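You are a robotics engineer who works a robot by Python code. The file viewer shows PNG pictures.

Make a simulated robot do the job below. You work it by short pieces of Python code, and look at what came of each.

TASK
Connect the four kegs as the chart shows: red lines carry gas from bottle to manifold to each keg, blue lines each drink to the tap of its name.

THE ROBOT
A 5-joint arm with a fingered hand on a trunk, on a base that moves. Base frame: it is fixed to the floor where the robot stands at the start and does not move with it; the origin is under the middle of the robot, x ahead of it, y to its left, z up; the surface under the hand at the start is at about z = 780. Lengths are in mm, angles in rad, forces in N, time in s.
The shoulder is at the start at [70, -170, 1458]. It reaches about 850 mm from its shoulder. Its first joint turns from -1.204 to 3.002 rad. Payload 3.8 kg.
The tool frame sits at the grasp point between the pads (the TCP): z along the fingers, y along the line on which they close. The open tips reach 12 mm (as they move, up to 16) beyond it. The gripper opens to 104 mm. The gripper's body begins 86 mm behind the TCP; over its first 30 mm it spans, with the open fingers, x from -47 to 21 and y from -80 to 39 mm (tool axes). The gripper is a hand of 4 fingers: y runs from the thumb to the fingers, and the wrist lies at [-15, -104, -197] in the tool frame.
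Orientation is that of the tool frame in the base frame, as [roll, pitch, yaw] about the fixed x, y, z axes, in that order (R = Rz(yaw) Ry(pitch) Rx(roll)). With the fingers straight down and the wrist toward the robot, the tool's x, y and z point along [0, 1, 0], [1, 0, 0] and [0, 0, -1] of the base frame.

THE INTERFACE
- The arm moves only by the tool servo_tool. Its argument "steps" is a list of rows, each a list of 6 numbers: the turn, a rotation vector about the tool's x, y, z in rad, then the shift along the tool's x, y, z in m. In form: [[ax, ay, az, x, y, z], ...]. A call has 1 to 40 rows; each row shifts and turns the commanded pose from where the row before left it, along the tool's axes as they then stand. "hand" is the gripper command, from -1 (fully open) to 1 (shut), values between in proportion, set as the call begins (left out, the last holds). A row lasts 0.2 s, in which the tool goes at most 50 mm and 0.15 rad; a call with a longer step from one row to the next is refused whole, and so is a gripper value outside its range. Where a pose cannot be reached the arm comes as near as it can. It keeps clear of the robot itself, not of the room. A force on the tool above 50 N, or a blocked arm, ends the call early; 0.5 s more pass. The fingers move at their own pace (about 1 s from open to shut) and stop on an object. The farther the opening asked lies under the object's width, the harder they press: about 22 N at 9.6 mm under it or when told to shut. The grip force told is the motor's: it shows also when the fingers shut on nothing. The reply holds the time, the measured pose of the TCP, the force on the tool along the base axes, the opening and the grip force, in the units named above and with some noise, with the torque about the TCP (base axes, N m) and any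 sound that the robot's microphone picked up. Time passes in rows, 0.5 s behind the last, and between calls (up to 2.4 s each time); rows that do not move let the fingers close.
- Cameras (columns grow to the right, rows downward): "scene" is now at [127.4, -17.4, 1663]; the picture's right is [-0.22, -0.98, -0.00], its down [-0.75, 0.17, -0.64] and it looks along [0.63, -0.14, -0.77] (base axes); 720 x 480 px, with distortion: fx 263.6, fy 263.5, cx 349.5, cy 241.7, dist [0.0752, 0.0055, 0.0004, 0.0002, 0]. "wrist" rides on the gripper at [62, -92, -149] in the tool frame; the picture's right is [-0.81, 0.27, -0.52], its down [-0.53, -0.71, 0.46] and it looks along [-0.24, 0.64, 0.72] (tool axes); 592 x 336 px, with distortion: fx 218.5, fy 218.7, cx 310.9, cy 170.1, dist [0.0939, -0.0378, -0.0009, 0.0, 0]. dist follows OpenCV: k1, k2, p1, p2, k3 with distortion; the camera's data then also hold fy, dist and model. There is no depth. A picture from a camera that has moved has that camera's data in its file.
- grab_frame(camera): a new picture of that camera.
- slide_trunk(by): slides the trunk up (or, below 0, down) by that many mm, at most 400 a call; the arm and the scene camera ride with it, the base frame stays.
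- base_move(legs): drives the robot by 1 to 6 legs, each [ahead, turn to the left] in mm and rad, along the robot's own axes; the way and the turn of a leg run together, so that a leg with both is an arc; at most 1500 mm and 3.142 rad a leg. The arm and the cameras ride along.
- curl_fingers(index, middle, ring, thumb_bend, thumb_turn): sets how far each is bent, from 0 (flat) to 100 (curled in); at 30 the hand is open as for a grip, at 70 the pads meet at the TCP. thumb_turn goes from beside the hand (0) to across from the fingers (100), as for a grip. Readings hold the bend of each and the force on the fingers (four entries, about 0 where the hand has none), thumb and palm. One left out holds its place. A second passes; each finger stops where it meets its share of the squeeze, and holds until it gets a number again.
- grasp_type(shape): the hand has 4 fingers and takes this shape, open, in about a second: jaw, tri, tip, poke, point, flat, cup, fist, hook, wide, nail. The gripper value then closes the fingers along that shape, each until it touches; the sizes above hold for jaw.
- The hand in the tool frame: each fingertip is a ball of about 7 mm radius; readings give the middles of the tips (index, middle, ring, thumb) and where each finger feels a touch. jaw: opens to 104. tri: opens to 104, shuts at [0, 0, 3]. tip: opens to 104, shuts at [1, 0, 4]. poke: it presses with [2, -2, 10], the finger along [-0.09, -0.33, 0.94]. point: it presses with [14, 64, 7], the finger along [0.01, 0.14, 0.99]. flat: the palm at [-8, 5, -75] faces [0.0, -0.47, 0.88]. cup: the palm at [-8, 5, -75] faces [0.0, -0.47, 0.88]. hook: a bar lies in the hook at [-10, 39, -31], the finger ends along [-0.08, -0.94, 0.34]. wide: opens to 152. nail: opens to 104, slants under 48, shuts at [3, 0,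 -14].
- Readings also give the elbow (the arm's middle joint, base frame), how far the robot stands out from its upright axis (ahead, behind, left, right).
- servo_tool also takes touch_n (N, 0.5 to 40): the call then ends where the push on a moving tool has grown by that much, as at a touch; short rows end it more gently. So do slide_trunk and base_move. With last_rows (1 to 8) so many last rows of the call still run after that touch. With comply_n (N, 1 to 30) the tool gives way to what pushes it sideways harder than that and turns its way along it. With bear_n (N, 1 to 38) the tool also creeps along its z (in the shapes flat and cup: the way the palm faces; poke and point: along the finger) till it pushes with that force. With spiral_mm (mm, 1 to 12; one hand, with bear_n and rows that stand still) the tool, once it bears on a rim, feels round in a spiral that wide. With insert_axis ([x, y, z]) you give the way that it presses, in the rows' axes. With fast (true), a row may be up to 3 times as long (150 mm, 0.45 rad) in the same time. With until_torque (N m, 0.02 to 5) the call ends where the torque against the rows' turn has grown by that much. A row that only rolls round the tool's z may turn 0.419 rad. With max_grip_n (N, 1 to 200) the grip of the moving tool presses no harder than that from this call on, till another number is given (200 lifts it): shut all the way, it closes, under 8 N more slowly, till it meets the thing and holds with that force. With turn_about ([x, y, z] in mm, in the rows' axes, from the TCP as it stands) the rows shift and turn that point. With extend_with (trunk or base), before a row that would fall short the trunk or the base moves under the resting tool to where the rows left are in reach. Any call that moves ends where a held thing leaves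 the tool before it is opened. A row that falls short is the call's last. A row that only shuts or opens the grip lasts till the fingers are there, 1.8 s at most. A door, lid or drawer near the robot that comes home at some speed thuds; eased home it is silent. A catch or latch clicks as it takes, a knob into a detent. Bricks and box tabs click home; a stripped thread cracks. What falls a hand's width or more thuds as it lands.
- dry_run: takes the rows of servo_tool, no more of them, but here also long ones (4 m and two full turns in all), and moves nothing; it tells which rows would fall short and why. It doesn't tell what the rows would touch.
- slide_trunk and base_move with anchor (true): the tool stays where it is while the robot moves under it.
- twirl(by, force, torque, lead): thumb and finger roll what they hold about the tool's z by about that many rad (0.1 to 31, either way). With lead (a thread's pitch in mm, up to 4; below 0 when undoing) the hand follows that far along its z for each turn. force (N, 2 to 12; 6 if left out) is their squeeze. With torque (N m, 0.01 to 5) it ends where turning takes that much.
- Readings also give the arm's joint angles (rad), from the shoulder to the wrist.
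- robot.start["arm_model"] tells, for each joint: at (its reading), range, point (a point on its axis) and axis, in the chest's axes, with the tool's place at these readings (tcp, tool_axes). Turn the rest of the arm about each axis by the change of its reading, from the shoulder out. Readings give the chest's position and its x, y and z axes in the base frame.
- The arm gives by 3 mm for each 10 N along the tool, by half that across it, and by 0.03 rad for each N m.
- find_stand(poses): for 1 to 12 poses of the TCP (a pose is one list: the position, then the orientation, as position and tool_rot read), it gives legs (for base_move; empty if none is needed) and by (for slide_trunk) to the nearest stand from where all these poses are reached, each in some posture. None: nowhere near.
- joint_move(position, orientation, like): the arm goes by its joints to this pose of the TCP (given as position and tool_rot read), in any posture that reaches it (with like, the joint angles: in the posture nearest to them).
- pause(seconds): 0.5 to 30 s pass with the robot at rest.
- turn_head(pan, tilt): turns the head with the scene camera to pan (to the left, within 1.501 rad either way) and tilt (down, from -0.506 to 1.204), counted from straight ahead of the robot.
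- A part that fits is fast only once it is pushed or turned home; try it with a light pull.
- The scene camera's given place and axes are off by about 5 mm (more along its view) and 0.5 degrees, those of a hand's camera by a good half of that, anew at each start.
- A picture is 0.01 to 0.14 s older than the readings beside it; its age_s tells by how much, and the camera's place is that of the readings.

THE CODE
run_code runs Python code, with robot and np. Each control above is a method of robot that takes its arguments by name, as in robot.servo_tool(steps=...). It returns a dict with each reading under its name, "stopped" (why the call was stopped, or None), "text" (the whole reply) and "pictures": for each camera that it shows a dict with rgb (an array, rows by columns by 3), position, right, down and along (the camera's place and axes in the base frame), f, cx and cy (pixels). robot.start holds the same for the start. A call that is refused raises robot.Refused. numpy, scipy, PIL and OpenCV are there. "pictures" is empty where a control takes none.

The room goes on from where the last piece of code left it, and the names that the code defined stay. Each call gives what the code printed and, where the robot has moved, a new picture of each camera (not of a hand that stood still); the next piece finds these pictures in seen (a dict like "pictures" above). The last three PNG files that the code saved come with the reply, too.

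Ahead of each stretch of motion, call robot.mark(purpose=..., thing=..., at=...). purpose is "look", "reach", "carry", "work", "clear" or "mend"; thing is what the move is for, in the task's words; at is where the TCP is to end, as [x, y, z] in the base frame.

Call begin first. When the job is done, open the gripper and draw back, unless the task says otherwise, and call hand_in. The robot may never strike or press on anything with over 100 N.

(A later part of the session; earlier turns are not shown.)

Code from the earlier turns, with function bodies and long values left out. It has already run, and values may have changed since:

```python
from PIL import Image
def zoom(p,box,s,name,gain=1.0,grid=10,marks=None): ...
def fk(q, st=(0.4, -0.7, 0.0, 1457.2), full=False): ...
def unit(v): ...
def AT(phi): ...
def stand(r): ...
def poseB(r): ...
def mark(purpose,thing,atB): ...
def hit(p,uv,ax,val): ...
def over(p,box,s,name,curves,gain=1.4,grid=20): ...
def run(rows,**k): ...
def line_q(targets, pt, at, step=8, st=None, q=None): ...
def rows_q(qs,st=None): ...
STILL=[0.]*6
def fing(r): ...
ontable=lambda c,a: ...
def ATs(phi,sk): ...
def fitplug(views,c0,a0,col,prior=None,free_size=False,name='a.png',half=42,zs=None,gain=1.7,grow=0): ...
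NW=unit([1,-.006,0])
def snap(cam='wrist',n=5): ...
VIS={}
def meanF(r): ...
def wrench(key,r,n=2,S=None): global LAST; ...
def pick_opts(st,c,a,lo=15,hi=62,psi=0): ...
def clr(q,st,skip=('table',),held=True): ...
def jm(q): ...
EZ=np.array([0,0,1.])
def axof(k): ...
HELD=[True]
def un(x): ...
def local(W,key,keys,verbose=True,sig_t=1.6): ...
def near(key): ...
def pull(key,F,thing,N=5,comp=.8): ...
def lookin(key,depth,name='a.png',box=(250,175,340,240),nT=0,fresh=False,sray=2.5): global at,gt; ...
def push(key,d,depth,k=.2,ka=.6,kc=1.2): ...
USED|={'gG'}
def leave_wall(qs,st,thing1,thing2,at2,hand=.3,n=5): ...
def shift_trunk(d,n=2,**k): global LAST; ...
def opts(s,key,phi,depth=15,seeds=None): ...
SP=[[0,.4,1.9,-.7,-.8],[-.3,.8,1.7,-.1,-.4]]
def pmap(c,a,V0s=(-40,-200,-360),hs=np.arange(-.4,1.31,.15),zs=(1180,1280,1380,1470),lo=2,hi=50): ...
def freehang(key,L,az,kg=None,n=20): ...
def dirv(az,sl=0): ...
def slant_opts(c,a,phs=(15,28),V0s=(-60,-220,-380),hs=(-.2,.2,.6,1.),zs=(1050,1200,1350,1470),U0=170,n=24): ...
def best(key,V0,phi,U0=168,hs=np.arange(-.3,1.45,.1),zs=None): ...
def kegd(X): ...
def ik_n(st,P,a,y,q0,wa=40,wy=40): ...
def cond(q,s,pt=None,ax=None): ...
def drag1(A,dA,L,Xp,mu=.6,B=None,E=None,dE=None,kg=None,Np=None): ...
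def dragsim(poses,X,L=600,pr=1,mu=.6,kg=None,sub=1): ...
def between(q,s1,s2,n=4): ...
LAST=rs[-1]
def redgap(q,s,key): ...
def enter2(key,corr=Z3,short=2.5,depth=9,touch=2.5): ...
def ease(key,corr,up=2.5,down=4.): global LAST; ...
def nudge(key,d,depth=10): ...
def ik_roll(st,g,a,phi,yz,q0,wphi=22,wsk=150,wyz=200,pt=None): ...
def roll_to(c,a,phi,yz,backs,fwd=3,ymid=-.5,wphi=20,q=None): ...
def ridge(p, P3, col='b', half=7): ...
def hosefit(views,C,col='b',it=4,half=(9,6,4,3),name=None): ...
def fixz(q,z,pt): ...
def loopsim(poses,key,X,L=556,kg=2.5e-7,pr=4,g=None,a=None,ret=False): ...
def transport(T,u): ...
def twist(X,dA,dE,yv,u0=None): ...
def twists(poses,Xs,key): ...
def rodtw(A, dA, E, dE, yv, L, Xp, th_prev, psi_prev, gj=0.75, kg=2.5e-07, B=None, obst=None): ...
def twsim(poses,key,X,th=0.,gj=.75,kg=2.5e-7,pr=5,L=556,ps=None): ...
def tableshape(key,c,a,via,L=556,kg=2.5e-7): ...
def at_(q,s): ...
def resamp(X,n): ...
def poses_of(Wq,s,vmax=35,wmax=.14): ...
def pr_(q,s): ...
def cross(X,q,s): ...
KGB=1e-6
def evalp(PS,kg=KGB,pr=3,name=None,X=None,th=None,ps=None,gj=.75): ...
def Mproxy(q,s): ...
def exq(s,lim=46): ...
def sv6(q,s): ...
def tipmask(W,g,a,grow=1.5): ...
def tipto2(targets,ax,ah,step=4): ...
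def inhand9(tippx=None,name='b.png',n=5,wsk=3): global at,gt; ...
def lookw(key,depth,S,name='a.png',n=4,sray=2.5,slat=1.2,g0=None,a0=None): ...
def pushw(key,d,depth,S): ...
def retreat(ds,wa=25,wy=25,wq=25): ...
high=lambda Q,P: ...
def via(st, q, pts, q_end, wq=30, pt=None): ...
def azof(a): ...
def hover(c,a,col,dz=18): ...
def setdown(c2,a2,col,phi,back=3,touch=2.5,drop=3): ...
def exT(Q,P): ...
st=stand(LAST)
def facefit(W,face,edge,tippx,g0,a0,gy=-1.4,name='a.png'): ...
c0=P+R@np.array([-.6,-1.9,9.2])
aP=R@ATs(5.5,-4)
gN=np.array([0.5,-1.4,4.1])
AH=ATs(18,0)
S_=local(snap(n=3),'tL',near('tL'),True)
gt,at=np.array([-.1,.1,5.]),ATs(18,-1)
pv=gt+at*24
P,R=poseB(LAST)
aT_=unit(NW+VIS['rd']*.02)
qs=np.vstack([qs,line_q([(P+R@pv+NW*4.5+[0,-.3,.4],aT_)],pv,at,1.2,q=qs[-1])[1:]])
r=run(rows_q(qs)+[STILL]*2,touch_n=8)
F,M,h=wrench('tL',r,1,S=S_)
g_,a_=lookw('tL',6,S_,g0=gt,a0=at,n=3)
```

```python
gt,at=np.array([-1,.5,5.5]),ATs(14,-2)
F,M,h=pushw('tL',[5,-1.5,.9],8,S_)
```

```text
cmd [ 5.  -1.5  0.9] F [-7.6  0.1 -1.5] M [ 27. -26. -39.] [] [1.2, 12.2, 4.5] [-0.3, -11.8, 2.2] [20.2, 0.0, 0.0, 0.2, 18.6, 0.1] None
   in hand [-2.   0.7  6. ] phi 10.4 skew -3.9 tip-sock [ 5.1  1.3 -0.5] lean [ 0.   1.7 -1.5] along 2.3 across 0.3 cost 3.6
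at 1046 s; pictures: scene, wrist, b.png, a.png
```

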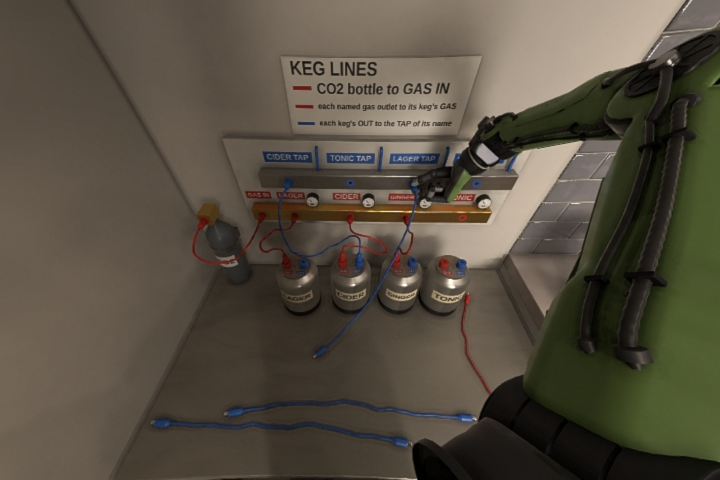

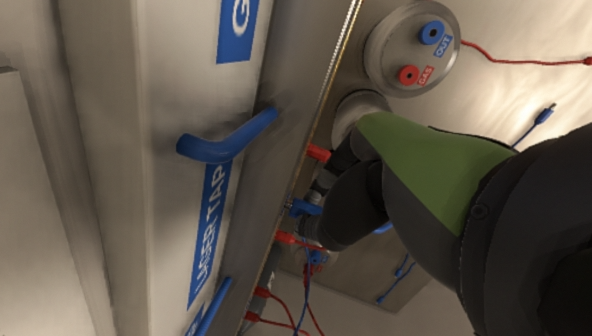

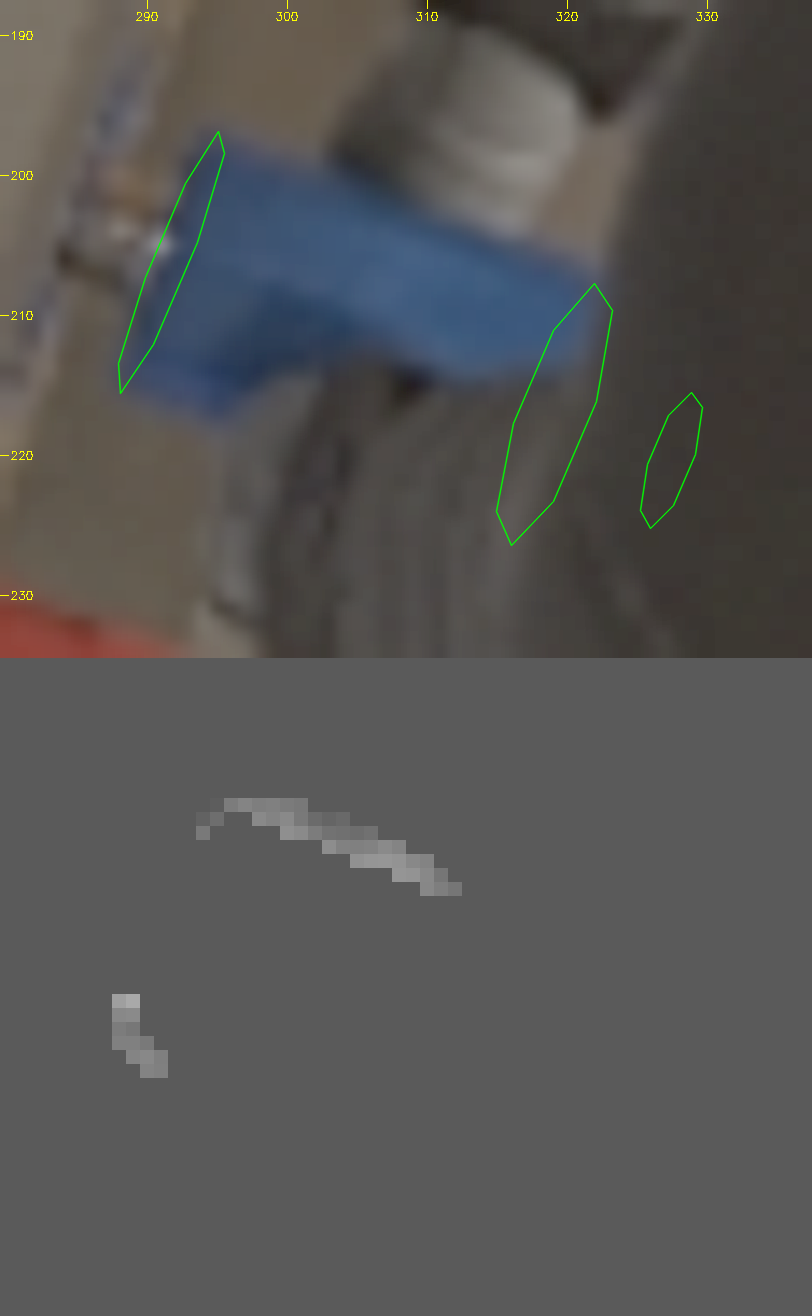

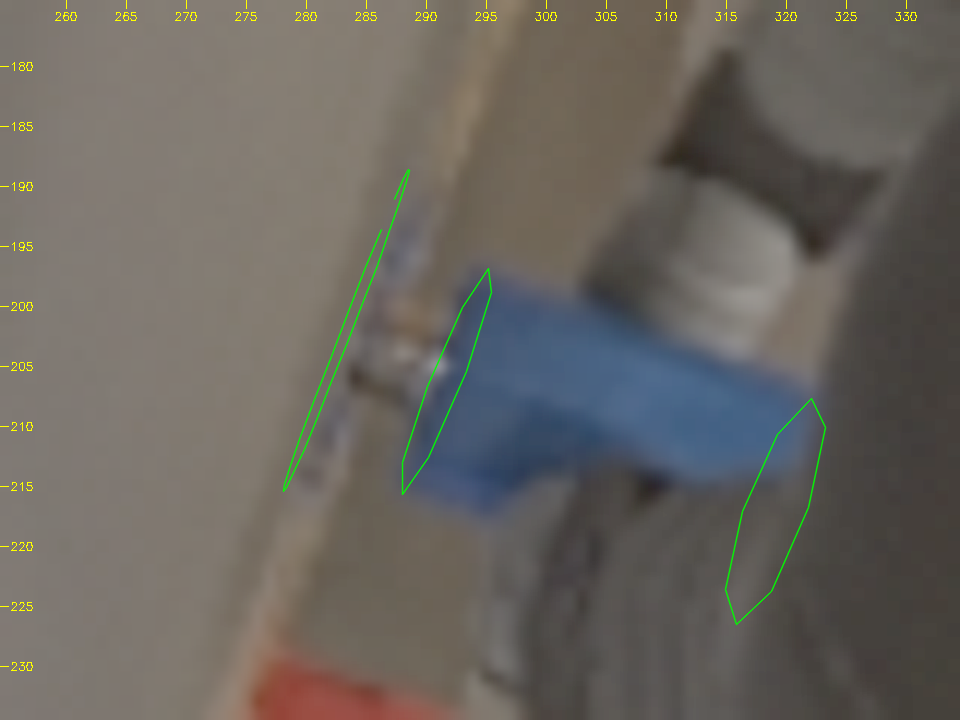

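```python
import inspect,time
mark('work','push the blue LAGER line home in the LAGER tap',poseB(LAST)[0]+axof('tL')*5)
F,M,h=pushw('tL',[5,-1,.8],9,S_)
```

```text
cmd [ 5.  -1.   0.8] F [-13.6   0.5  -2.6] M [ -6. -15. -51.] [] [1.2, 12.2, 4.5] [-1.0, -11.7, 1.8] [20.3, 0.1, 0.0, 0.1, 18.4, 0.1] None
   in hand [-2.7  0.9  5.7] phi 14.2 skew -2.2 tip-sock [7.4 1.4 1. ] lean [ 0.   0.6 -0.4] along 0.7 across 0.2 cost 3.9
at 1047 s; pictures: scene, wrist, b.png, a.png
```

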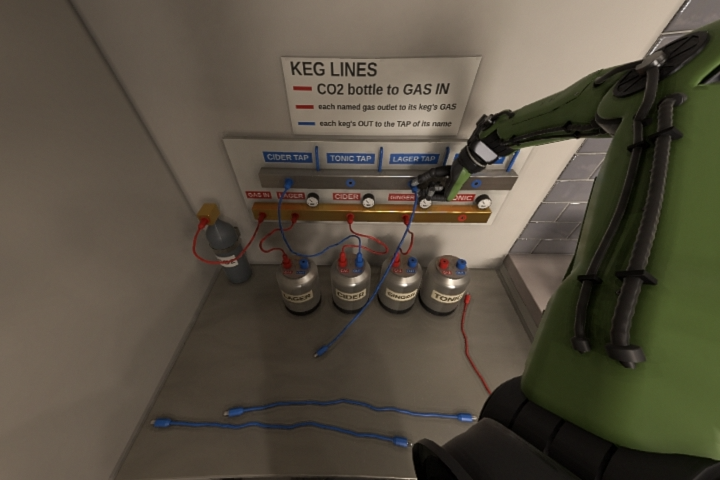

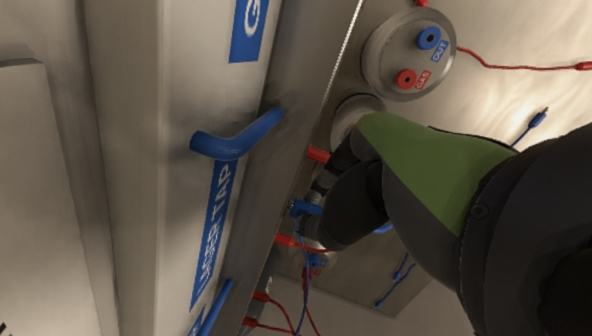

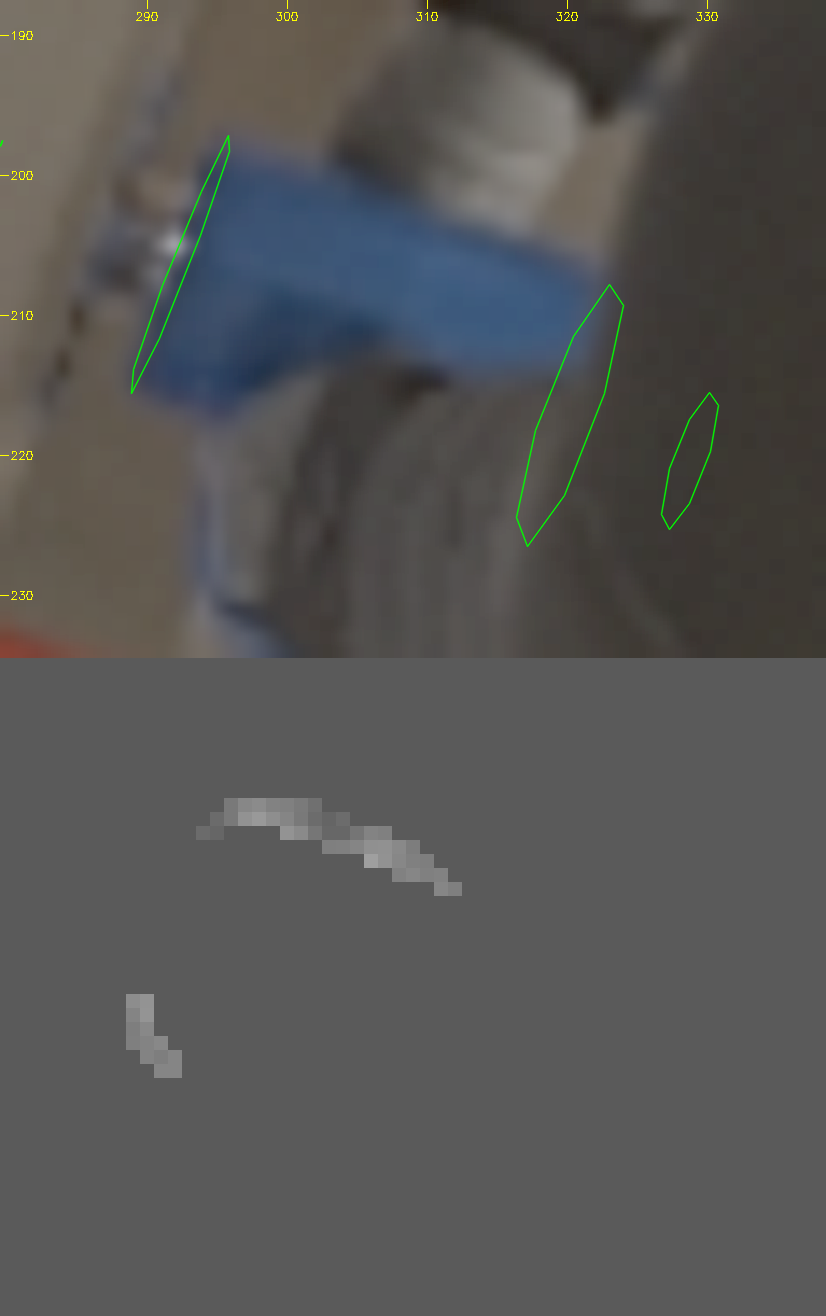

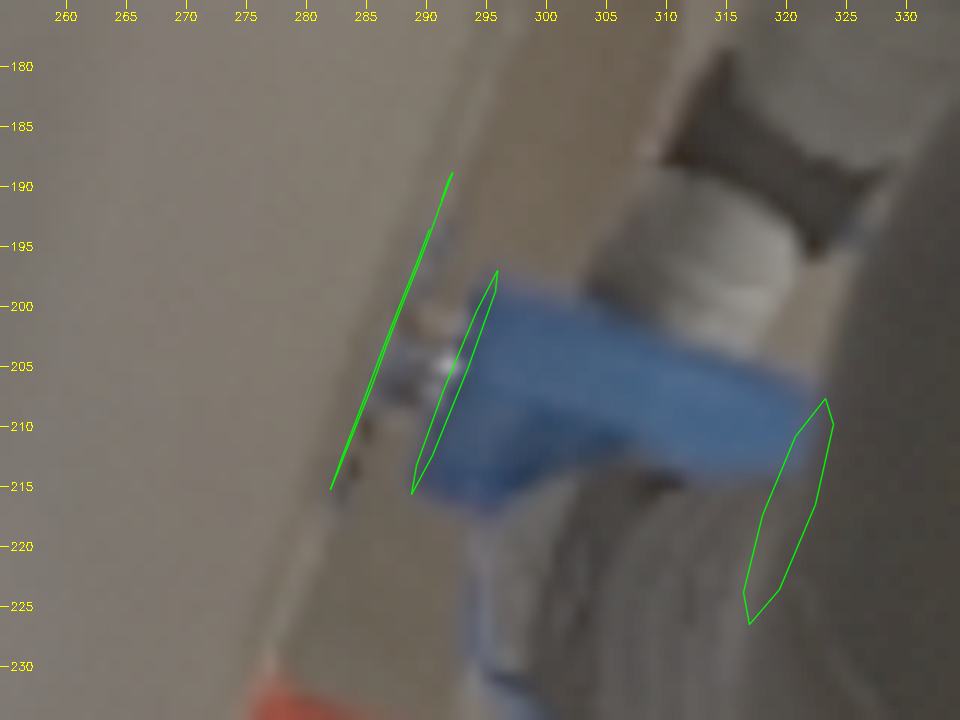

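```python
F,M,h=pushw('tL',[3.5,-.3,-.6],10,S_)
```

```text
cmd [ 3.5 -0.3 -0.6] F [-11.6   2.4  -1.9] M [ -6. -24. -61.] ['heard: snap'] [1.2, 12.2, 4.5] [0.1, -11.5, 2.1] [19.2, 0.0, 0.0, 0.0, 18.4, 0.0] None
   in hand [-3.3  0.7  6. ] phi 5.7 skew -7.6 tip-sock [10.  -0.7  1.5] lean [ 0.   2.2 -3. ] along 3.7 across -0.1 cost 2.8
at 1049 s; pictures: scene, wrist, b.png, a.png
```

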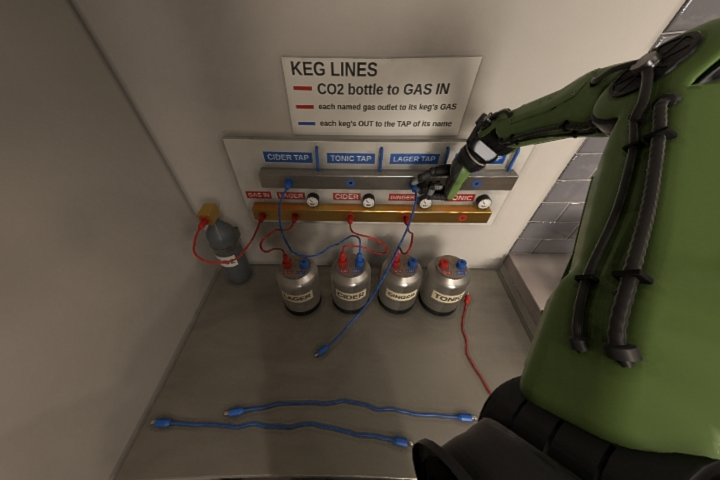

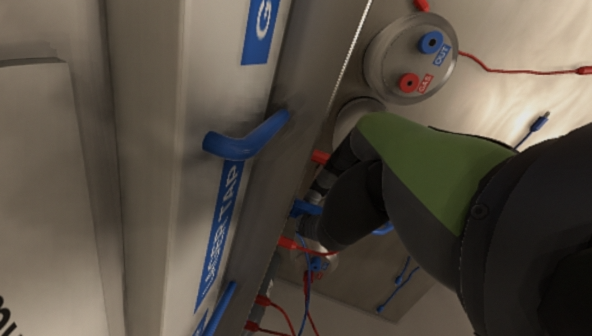

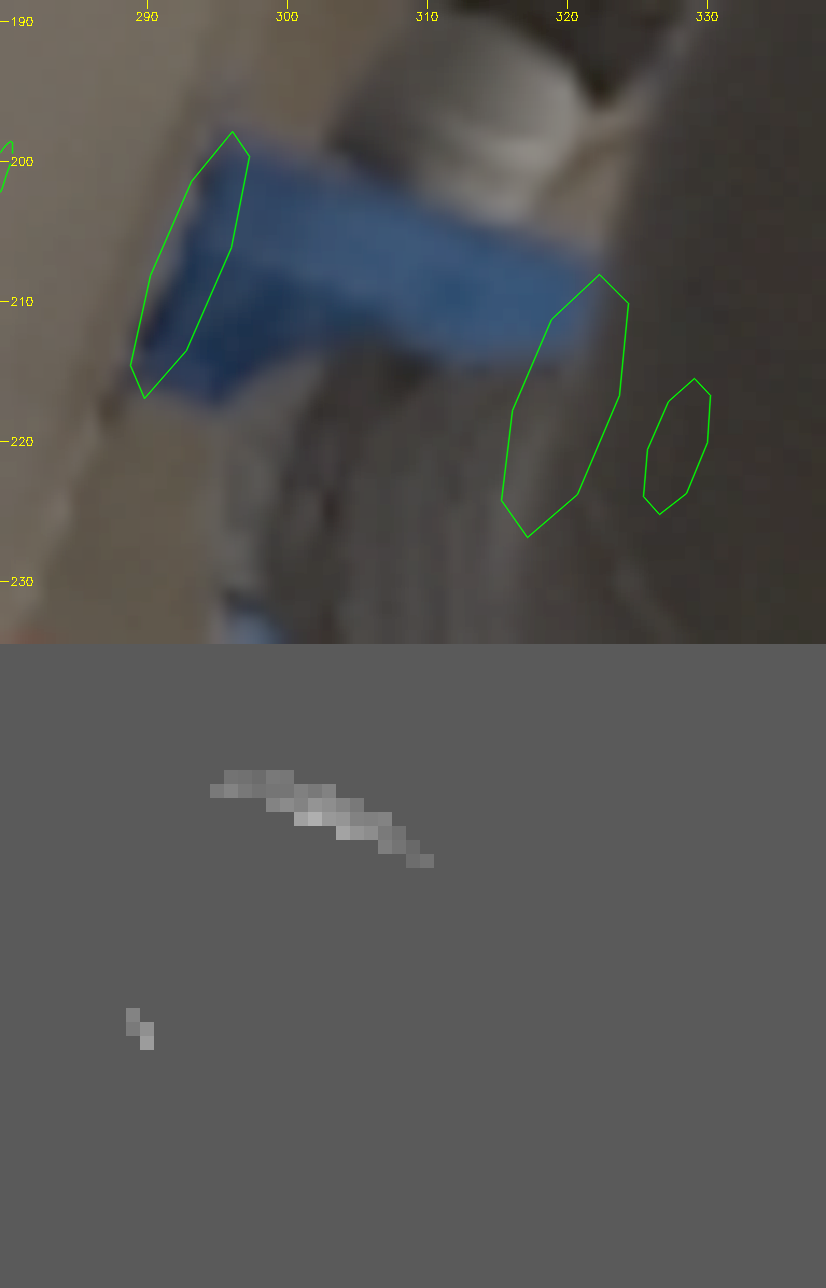

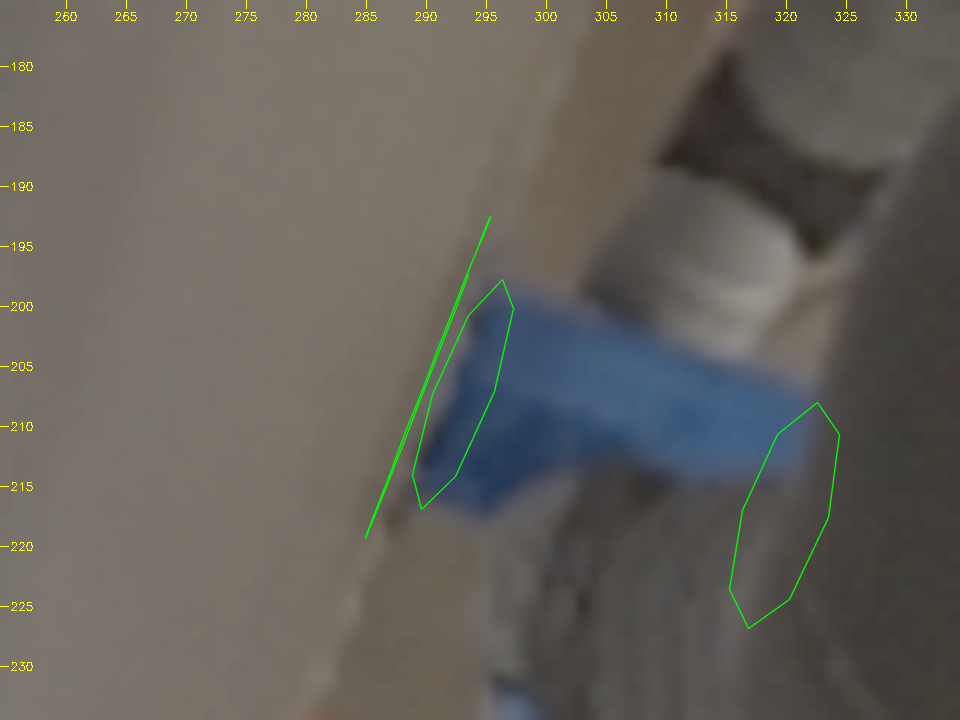

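```python
ok=pull('tL',F,'the blue LAGER line in the LAGER tap',N=4.5,comp=.68);print(ok)
```

```text
pull [3.7 1.7 0.7] moved [-4.   1.1 -1.2] [] 18.5
True
at 1051 s; pictures: scene, wrist, a.png
```

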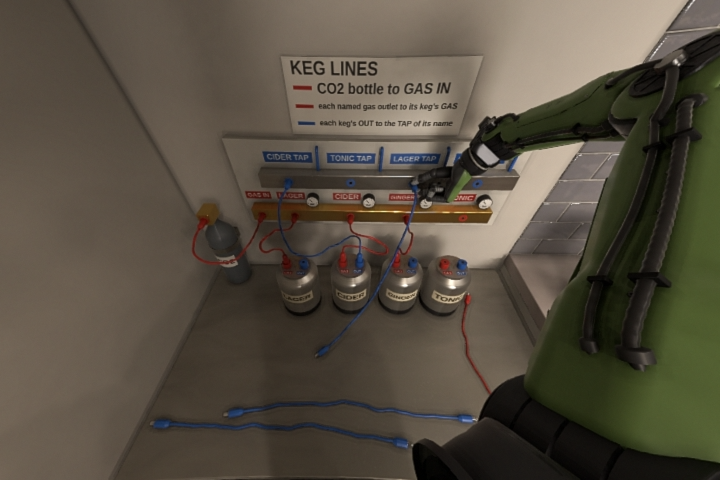

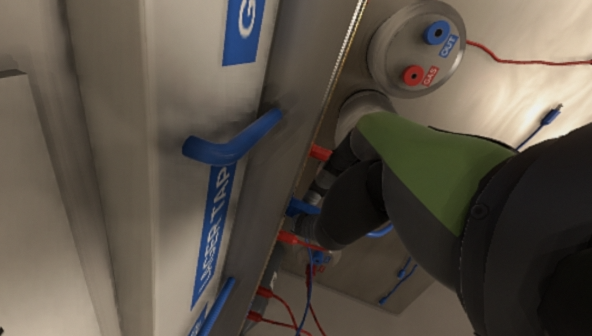

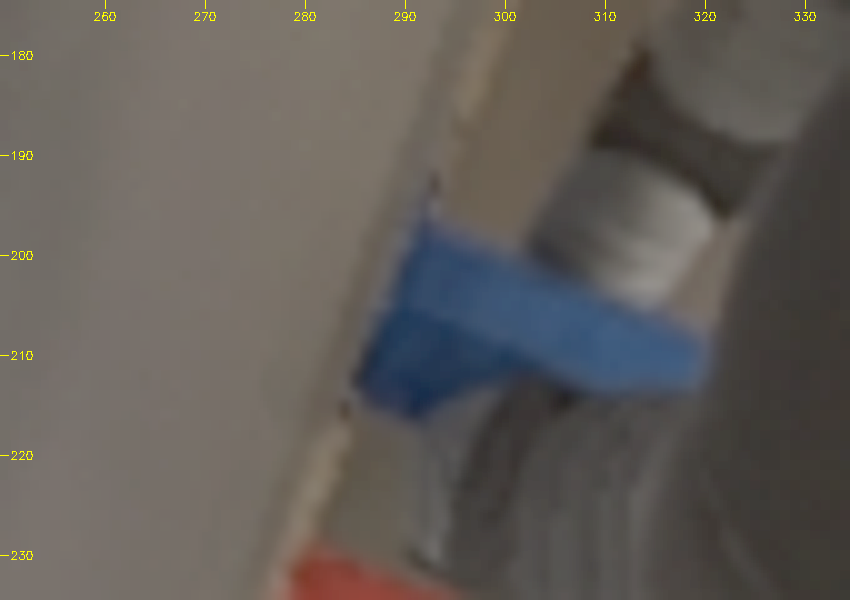

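```python
USED.add('tL')
p,R=poseB(LAST)
qs=retreat([-R[:,2]*12,-R[:,2]*26-NW*4],wa=25,wy=25,wq=30)
print(qs.round(3),[fk(q,stand(LAST))[0].round(1) for q in qs])
mark('clear','blue LAGER line at the LAGER tap',fk(qs[-1],stand(LAST))[0])
r=run([STILL]*2+rows_q(qs),hand=.35);HELD[0]=False
import linecache
```

```text
[[-0.82   2.183  1.22   0.789 -1.655]
 [-0.802  2.145  1.208  0.821 -1.672]
 [-0.778  2.094  1.19   0.879 -1.704]] [array([ 901.9, -340.5, 1204.8]), array([ 898.6, -351.1, 1208.4]), array([ 890.8, -363.6, 1212.6])]
t=1053.1 stop=None P=[ 888.  -364.5 1213.1] F=[0.  0.6 0. ] T=[ 0.01  0.   -0.02] w=34.3 gf=0.0 q=[-0.78   2.094  1.19   0.881 -1.702] st=[ 167.822 -197.938    0.473 1394.2  ]
    ["joints allow a turn about the tool's z of: [0.0, 0.0]"]
at 1053 s; pictures: scene, wrist
```

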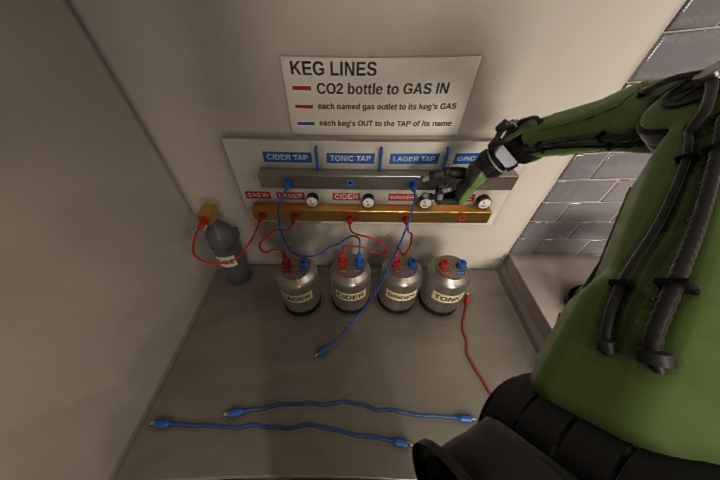

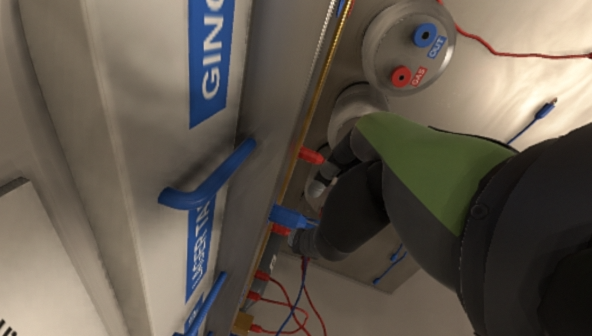

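```python
ks=sorted([k for k in linecache.cache if k.startswith('code') or 'code' in k[:8]],key=lambda k:int(''.join(ch for ch in k if ch.isdigit()) or 0))
print(len(ks),ks[-5:])
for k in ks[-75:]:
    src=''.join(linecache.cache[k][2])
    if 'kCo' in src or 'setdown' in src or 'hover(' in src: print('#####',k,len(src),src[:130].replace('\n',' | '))
```

```text
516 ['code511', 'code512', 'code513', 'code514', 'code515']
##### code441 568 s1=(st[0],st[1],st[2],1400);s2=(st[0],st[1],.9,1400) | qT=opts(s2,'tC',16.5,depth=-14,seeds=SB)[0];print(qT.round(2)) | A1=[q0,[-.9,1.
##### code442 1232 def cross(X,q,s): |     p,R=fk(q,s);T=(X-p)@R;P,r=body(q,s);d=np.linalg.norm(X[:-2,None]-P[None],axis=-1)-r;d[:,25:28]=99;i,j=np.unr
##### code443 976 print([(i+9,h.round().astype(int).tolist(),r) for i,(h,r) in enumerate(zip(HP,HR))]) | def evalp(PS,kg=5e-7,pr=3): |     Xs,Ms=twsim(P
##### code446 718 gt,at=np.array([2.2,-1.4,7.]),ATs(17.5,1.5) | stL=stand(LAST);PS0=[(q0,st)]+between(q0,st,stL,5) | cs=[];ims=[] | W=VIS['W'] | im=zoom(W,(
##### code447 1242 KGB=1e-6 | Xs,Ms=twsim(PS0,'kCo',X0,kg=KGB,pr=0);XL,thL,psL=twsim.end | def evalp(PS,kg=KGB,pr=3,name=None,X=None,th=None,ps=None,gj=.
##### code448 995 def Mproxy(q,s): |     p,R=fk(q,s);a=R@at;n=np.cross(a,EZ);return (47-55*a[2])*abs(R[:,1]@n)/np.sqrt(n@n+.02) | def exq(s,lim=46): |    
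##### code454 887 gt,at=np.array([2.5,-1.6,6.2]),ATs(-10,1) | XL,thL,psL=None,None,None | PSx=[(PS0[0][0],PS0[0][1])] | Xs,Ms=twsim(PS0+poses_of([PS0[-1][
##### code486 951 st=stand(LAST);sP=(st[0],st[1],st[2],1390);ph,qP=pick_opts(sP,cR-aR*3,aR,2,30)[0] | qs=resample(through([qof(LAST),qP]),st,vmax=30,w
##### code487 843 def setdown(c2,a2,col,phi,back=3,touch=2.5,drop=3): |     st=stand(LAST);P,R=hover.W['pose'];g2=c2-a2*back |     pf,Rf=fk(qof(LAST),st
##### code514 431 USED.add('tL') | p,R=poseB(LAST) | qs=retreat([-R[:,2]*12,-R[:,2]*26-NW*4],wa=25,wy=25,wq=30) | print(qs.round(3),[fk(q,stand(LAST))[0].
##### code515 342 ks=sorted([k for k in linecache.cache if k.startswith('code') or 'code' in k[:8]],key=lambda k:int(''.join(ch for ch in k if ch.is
at 1053 s; pictures: none, as the robot has not moved
```

```python
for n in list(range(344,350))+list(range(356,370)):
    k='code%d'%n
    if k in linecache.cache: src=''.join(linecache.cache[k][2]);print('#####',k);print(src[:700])
S=snap('scene',8)
c0=hit(S,np.array([320.,352]),2,788);print(c0)
cT,aT=fitplug([S],c0,dirv(125),'b',ontable,half=50,name='a.png');print(cT.round(1),azof(aT),fitplug.cost)
Image.fromarray(zoom(S,(230,160,500,390),4.5,None,1.5,10)).save('b.png')
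```

```text
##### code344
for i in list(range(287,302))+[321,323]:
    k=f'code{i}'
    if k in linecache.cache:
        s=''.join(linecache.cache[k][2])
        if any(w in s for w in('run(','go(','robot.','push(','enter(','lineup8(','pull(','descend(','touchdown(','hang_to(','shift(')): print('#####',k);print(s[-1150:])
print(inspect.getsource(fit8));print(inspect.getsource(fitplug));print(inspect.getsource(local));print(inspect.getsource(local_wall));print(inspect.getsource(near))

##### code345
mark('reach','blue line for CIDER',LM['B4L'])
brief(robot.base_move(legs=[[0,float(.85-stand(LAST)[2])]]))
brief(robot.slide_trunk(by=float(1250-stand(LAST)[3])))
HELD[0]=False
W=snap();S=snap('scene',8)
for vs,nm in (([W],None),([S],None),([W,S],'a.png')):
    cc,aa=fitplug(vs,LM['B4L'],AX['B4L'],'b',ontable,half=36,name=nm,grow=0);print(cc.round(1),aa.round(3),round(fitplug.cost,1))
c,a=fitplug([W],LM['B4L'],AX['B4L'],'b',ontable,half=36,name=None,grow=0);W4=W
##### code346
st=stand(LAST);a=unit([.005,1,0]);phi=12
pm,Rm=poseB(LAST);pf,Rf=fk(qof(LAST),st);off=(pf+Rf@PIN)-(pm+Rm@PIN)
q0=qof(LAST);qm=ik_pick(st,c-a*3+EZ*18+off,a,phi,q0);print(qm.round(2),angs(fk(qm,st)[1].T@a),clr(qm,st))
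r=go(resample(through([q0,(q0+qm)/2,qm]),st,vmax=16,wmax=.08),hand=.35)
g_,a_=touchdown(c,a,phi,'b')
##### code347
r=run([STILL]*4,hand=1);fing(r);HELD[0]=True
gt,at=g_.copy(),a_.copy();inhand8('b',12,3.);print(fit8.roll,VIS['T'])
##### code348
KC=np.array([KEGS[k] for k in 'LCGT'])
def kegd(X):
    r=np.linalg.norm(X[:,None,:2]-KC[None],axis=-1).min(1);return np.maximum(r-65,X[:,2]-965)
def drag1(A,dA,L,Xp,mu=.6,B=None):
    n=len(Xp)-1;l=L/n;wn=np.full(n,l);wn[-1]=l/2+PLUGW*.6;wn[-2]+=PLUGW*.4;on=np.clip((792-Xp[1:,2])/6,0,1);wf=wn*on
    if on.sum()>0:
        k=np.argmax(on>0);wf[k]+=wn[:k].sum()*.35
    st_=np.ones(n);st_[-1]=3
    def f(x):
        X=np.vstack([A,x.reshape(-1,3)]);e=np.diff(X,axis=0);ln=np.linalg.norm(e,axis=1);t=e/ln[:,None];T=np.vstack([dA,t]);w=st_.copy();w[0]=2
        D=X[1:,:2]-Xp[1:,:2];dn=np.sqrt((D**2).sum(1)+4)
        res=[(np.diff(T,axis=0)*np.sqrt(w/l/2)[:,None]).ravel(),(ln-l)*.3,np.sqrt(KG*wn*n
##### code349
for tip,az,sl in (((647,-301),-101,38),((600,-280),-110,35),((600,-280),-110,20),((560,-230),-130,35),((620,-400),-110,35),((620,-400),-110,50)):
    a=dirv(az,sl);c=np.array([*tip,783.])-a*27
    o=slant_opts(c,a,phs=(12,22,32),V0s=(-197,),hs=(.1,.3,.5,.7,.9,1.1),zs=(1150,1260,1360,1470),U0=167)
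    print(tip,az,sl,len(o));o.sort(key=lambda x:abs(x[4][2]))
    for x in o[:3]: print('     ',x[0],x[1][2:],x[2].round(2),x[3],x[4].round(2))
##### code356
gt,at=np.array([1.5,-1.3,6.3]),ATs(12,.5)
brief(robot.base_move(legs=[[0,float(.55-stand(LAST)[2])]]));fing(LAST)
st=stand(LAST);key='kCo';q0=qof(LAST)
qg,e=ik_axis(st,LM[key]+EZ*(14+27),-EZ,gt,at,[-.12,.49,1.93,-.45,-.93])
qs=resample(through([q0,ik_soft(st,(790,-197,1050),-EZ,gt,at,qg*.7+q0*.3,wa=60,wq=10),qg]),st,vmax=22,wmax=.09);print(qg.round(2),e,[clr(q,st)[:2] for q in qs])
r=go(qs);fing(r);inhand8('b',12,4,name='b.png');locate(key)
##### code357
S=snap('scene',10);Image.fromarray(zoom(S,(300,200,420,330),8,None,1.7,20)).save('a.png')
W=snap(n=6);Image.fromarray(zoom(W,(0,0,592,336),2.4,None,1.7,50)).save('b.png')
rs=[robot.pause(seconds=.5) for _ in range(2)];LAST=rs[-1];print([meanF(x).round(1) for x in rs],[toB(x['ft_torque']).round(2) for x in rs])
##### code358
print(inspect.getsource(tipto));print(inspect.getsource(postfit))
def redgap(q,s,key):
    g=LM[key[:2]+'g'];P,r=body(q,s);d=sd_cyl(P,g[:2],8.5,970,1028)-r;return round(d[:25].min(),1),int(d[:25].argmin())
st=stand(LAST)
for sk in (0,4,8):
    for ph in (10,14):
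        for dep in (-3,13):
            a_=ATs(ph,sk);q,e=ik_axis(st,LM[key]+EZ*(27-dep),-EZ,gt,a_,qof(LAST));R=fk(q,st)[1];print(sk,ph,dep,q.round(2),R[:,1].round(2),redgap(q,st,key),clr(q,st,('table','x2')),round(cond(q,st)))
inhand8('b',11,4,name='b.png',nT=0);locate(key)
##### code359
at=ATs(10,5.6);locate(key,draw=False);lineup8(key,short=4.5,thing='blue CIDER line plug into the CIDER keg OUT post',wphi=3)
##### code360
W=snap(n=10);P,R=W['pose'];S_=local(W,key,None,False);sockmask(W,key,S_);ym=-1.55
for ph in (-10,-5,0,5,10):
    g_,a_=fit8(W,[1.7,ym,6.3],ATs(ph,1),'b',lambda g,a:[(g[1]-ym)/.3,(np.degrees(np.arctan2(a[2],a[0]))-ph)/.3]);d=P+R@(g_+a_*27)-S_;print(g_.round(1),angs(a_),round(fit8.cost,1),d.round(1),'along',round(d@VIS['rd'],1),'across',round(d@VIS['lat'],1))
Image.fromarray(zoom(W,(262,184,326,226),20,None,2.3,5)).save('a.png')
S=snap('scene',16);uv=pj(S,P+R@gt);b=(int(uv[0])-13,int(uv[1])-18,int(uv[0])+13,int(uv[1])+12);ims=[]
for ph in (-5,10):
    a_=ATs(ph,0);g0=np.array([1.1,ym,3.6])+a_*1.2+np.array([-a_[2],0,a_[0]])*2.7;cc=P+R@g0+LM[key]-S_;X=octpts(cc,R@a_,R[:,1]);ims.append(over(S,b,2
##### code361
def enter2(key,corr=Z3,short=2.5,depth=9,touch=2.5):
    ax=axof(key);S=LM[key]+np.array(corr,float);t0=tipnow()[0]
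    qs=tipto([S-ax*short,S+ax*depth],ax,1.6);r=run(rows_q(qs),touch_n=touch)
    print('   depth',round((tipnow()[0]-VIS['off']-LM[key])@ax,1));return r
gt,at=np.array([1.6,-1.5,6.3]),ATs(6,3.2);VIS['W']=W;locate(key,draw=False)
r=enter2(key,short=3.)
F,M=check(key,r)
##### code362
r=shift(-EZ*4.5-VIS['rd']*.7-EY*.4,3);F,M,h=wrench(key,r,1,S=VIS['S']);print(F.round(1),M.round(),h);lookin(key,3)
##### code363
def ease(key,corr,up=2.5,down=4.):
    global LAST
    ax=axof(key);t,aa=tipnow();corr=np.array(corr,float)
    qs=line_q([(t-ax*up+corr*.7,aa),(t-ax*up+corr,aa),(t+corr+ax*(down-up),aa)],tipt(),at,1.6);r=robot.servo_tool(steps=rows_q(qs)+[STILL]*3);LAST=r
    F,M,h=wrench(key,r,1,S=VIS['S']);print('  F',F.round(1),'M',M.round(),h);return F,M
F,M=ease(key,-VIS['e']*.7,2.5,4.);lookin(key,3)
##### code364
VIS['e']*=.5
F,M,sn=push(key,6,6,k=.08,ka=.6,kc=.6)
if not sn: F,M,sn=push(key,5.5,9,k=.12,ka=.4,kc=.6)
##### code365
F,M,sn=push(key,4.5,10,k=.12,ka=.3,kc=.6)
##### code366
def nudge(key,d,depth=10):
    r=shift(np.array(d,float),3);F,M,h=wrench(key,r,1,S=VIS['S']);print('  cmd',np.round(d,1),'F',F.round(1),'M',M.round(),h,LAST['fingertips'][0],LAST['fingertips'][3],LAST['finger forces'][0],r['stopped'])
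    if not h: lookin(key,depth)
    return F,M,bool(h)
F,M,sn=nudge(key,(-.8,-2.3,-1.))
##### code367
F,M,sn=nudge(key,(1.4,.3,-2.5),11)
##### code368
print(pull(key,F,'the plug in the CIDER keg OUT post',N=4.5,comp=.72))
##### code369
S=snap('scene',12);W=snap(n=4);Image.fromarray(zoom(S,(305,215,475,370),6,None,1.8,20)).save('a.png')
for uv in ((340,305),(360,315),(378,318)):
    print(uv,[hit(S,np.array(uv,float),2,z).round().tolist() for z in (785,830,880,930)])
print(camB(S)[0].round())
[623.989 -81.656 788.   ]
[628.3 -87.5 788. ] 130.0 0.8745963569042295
at 1053 s; pictures: a.png, b.png
```

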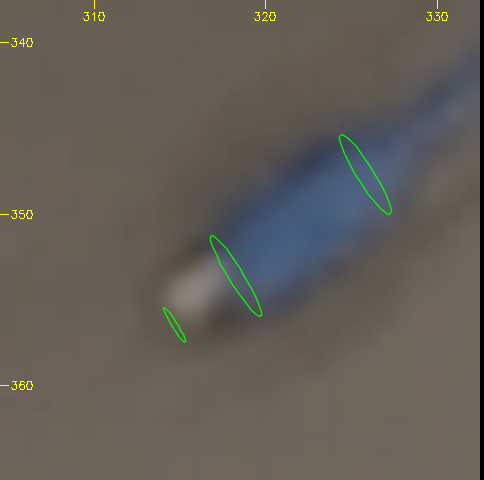

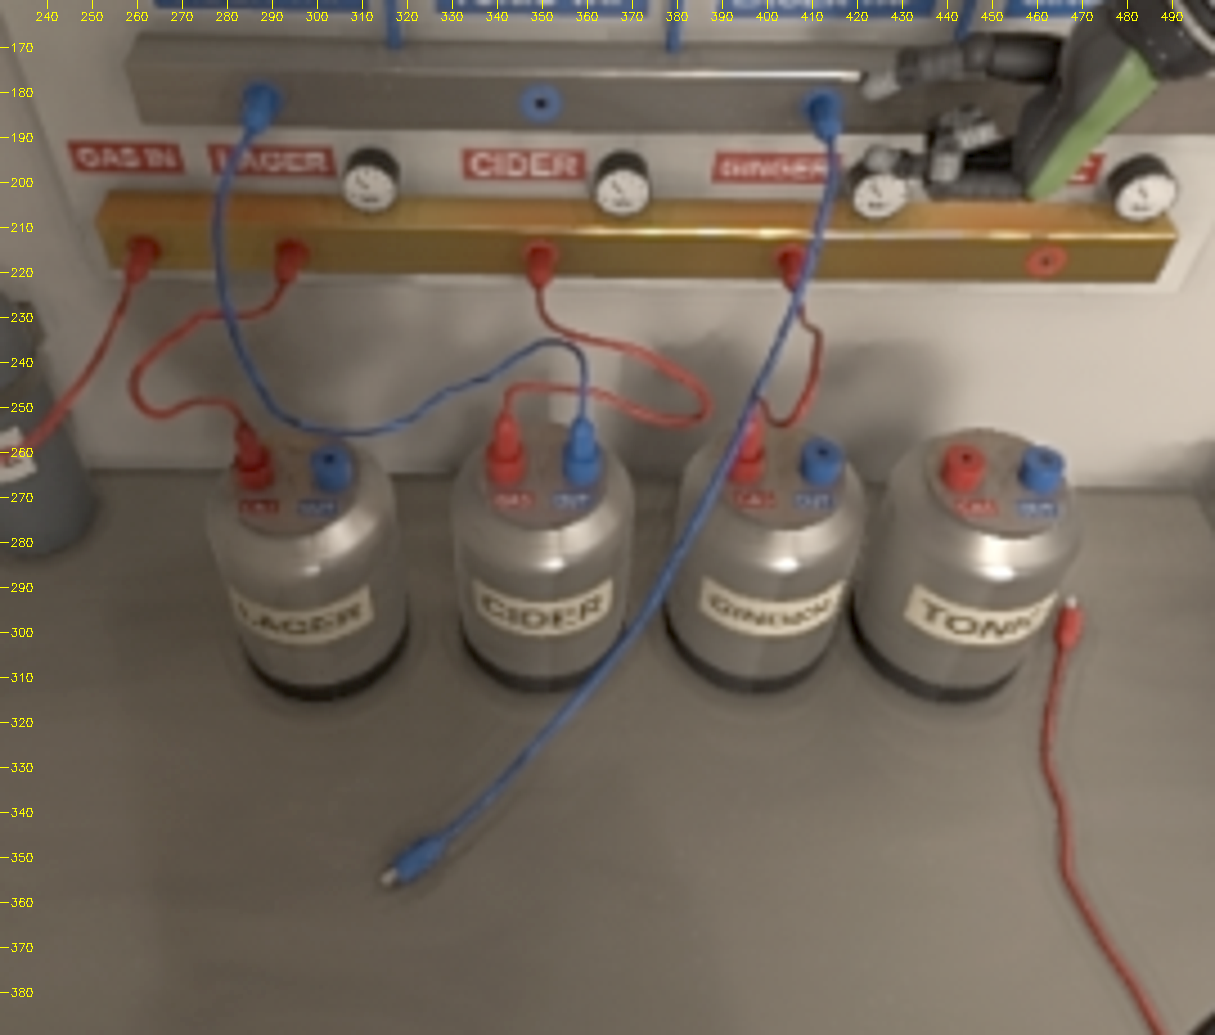

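```python
for sl in (0,10,20,30):
    c,a=fitplug([S],cT+EZ*sl*.3,dirv(128,sl),'b',lambda c,a:[(c[2]+14*a[2]-788+ (1 if sl else 0))*2.,(np.degrees(np.arcsin(-a[2]))-sl)*.5],half=50,name=None);print(sl,c.round(1),azof(a),round(fitplug.cost,2))
st=stand(LAST)
for az in (122,130):
  for h in np.arange(.45,1.5,.1):
    for z in np.arange(1180,1480,20):
        s=(st[0],st[1],h,z)
        for ph,q in pick_opts(s,cT,dirv(az),6,22):
            if jm(q)>.05: print(az,round(h,2),z,round(ph),q.round(2),round(jm(q),2),clr(q,s)[:2],round(cond(q,s)))
```

```text
0 [628.3 -87.5 788. ] 130.0 0.87
10 [628.5 -88.7 789.5] 125.6 0.91
20 [628.1 -89.6 791.8] 121.7 0.75
30 [627.4 -90.2 794. ] 117.4 0.73
122 1.05 1220 13 [-0.89  1.31  2.23 -0.78  1.84] 0.24 (80, 'kegC') 18
122 1.05 1240 17 [-0.85  1.17  2.15 -0.65  1.75] 0.29 (77, 'kegC') 34
122 1.15 1340 12 [-0.72  0.76  1.85 -0.54  1.36] 0.42 (78, 'kegC') 70
122 1.15 1360 10 [-0.67  0.7   1.78 -0.5   1.29] 0.46 (77, 'kegC') 71
122 1.15 1380 10 [-0.61  0.62  1.73 -0.55  1.16] 0.52 (81, 'kegC') 69
122 1.15 1400 10 [-0.57  0.57  1.64 -0.49  1.11] 0.56 (81, 'kegC') 67
122 1.15 1420 10 [-0.53  0.53  1.55 -0.44  1.06] 0.6 (81, 'kegC') 65
122 1.15 1440 10 [-0.49  0.49  1.46 -0.38  1.02] 0.64 (81, 'kegC') 63
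122 1.15 1460 9 [-0.45  0.46  1.35 -0.32  0.98] 0.69 (81, 'kegC') 60
122 1.25 1460 18 [-0.53  0.52  1.27 -0.1   1.21] 0.6 (76, 'kegC') 60
130 1.05 1240 17 [-0.89  1.27  2.1  -0.5   1.73] 0.24 (76, 'kegC') 32
130 1.15 1300 14 [-0.83  0.99  1.96 -0.49  1.49] 0.3 (78, 'kegC') 62
130 1.25 1380 17 [-0.75  0.75  1.61 -0.2   1.36] 0.38 (74, 'kegC') 67
130 1.25 1400 11 [-0.69  0.68  1.57 -0.26  1.24] 0.44 (76, 'kegC') 66
130 1.25 1420 9 [-0.63  0.61  1.52 -0.31  1.13] 0.5 (81, 'kegC') 65
130 1.25 1440 8 [-0.58  0.57  1.42 -0.25  1.07] 0.55 (79, 'kegC') 61
130 1.25 1460 8 [-0.53  0.53  1.32 -0.19  1.03] 0.6 (78, 'kegC') 58
130 1.35 1460 17 [-0.6   0.57  1.2   0.04  1.24] 0.53 (74, 'kegC') 55
at 1053 s; pictures: none, as the robot has not moved
```

```python
for h in (.8,.9,1.0,1.1,1.2,1.3):
    for z in (1340,1394,1440):
        s=(st[0],st[1],h,z)
        for q in opts(s,'kLo',12,seeds=SP[:2]): print(h,z,q.round(2),round(jm(q),2),clr(q,s,('x4',))[:2],round(cond(q,s)),redgap(q,s,'kLo'),fk(q,s)[1][:,1].round(2))
```

```text
0.8 1340 [-0.08  0.47  1.87 -0.39 -0.97] 0.62 (17, 'kegL') 65 (np.float64(20.9), 19) [-0.1   0.99  0.  ]
0.8 1394 [-0.09  0.4   1.7  -0.22 -1.04] 0.78 (17, 'kegL') 69 (np.float64(21.2), 19) [-0.11  0.99  0.  ]
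0.8 1440 [-0.07  0.35  1.53 -0.06 -1.09] 0.73 (17, 'kegL') 69 (np.float64(21.1), 19) [-0.11  0.99  0.  ]
0.9 1340 [-0.27  0.82  1.83 -0.1  -0.65] 0.67 (22, 'kegL') 41 (np.float64(31.5), 19) [-0.35  0.94 -0.  ]
0.9 1394 [-0.22  0.64  1.69 -0.04 -0.81] 0.81 (21, 'kegL') 59 (np.float64(28.7), 19) [-0.28  0.96  0.  ]
0.9 1440 [-0.18  0.53  1.53  0.06 -0.91] 0.92 (20, 'kegL') 64 (np.float64(27.2), 19) [-0.25  0.97 -0.  ]
1.0 1340 [-0.43  1.13  1.52  0.58 -0.46] 0.7 (-19, 'x2') 73 (np.float64(45.2), 20) [-0.73  0.68 -0.  ]
1.0 1394 [-0.37  0.91  1.53  0.36 -0.61] 0.76 (21, 'x2') 61 (np.float64(39.2), 20) [-0.56  0.83  0.  ]
1.0 1440 [-0.3   0.73  1.45  0.31 -0.74] 0.83 (24, 'kegL') 61 (np.float64(35.4), 20) [-0.45  0.89  0.  ]
1.1 1340 [-0.49  1.21  1.25  1.   -0.45] 0.65 (-43, 'x2') 101 (np.float64(51.1), 20) [-0.88  0.47 -0.  ]
1.1 1394 [-0.46  1.04  1.29  0.79 -0.54] 0.68 (-29, 'x2') 81 (np.float64(46.5), 20) [-0.77  0.64 -0.  ]
1.1 1440 [-0.4   0.88  1.27  0.65 -0.64] 0.74 (-3, 'x2') 68 (np.float64(42.2), 20) [-0.65  0.76  0.  ]
1.2 1340 [-0.52  1.23  1.02  1.29 -0.47] 0.61 (-37, 'x3') 108 (np.float64(54.5), 20) [-0.95  0.32 -0.  ]
1.2 1394 [-0.5   1.08  1.06  1.1  -0.54] 0.64 (-44, 'x2') 90 (np.float64(50.8), 20) [-0.88  0.48  0.  ]
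1.2 1440 [-0.45  0.95  1.05  0.96 -0.6 ] 0.69 (-34, 'x2') 75 (np.float64(47.1), 20) [-0.79  0.62  0.  ]
1.3 1340 [-0.55  1.21  0.81  1.53 -0.5 ] 0.46 (-31, 'x2') 101 (np.float64(56.5), 20) [-0.98  0.21  0.  ]
1.3 1394 [-0.52  1.09  0.84  1.35 -0.55] 0.49 (-31, 'x2') 89 (np.float64(53.4), 20) [-0.93  0.37  0.  ]
1.3 1440 [-0.47  0.97  0.83  1.22 -0.6 ] 0.48 (-44, 'x2') 75 (np.float64(50.2), 20) [-0.86  0.51 -0.  ]
at 1053 s; pictures: none, as the robot has not moved
```

```python
cT,aT=np.array([628.4,-88.7,790.]),dirv(125,12)
ims=[]
for L in (556,575,590):
    X=tableshape('tL',cT,aT,[(800,-310,1100),(740,-240,950),(690,-170,840)],L=L,kg=KGB);print(L,X[::2].round().astype(int).tolist())
    ims.append(over(S,(300,170,440,370),3.6,None,[X],1.5,20))
Image.fromarray(np.hstack(ims)).save('a.png')
```

```text
556 [[885, -337, 1203], [841, -330, 1171], [819, -318, 1121], [803, -304, 1070], [788, -288, 1019], [772, -269, 969], [753, -247, 922], [731, -221, 878], [705, -189, 841], [675, -152, 812], [644, -110, 794]]
575 [[885, -337, 1203], [840, -332, 1169], [818, -322, 1117], [805, -311, 1062], [792, -298, 1008], [777, -281, 955], [758, -259, 905], [735, -230, 861], [707, -194, 826], [675, -153, 803], [642, -107, 790]]
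590 [[885, -337, 1203], [839, -333, 1169], [816, -324, 1115], [802, -314, 1058], [790, -302, 1002], [776, -286, 947], [759, -265, 894], [736, -236, 848], [707, -198, 815], [674, -153, 797], [640, -105, 787]]
at 1053 s; pictures: a.png
```

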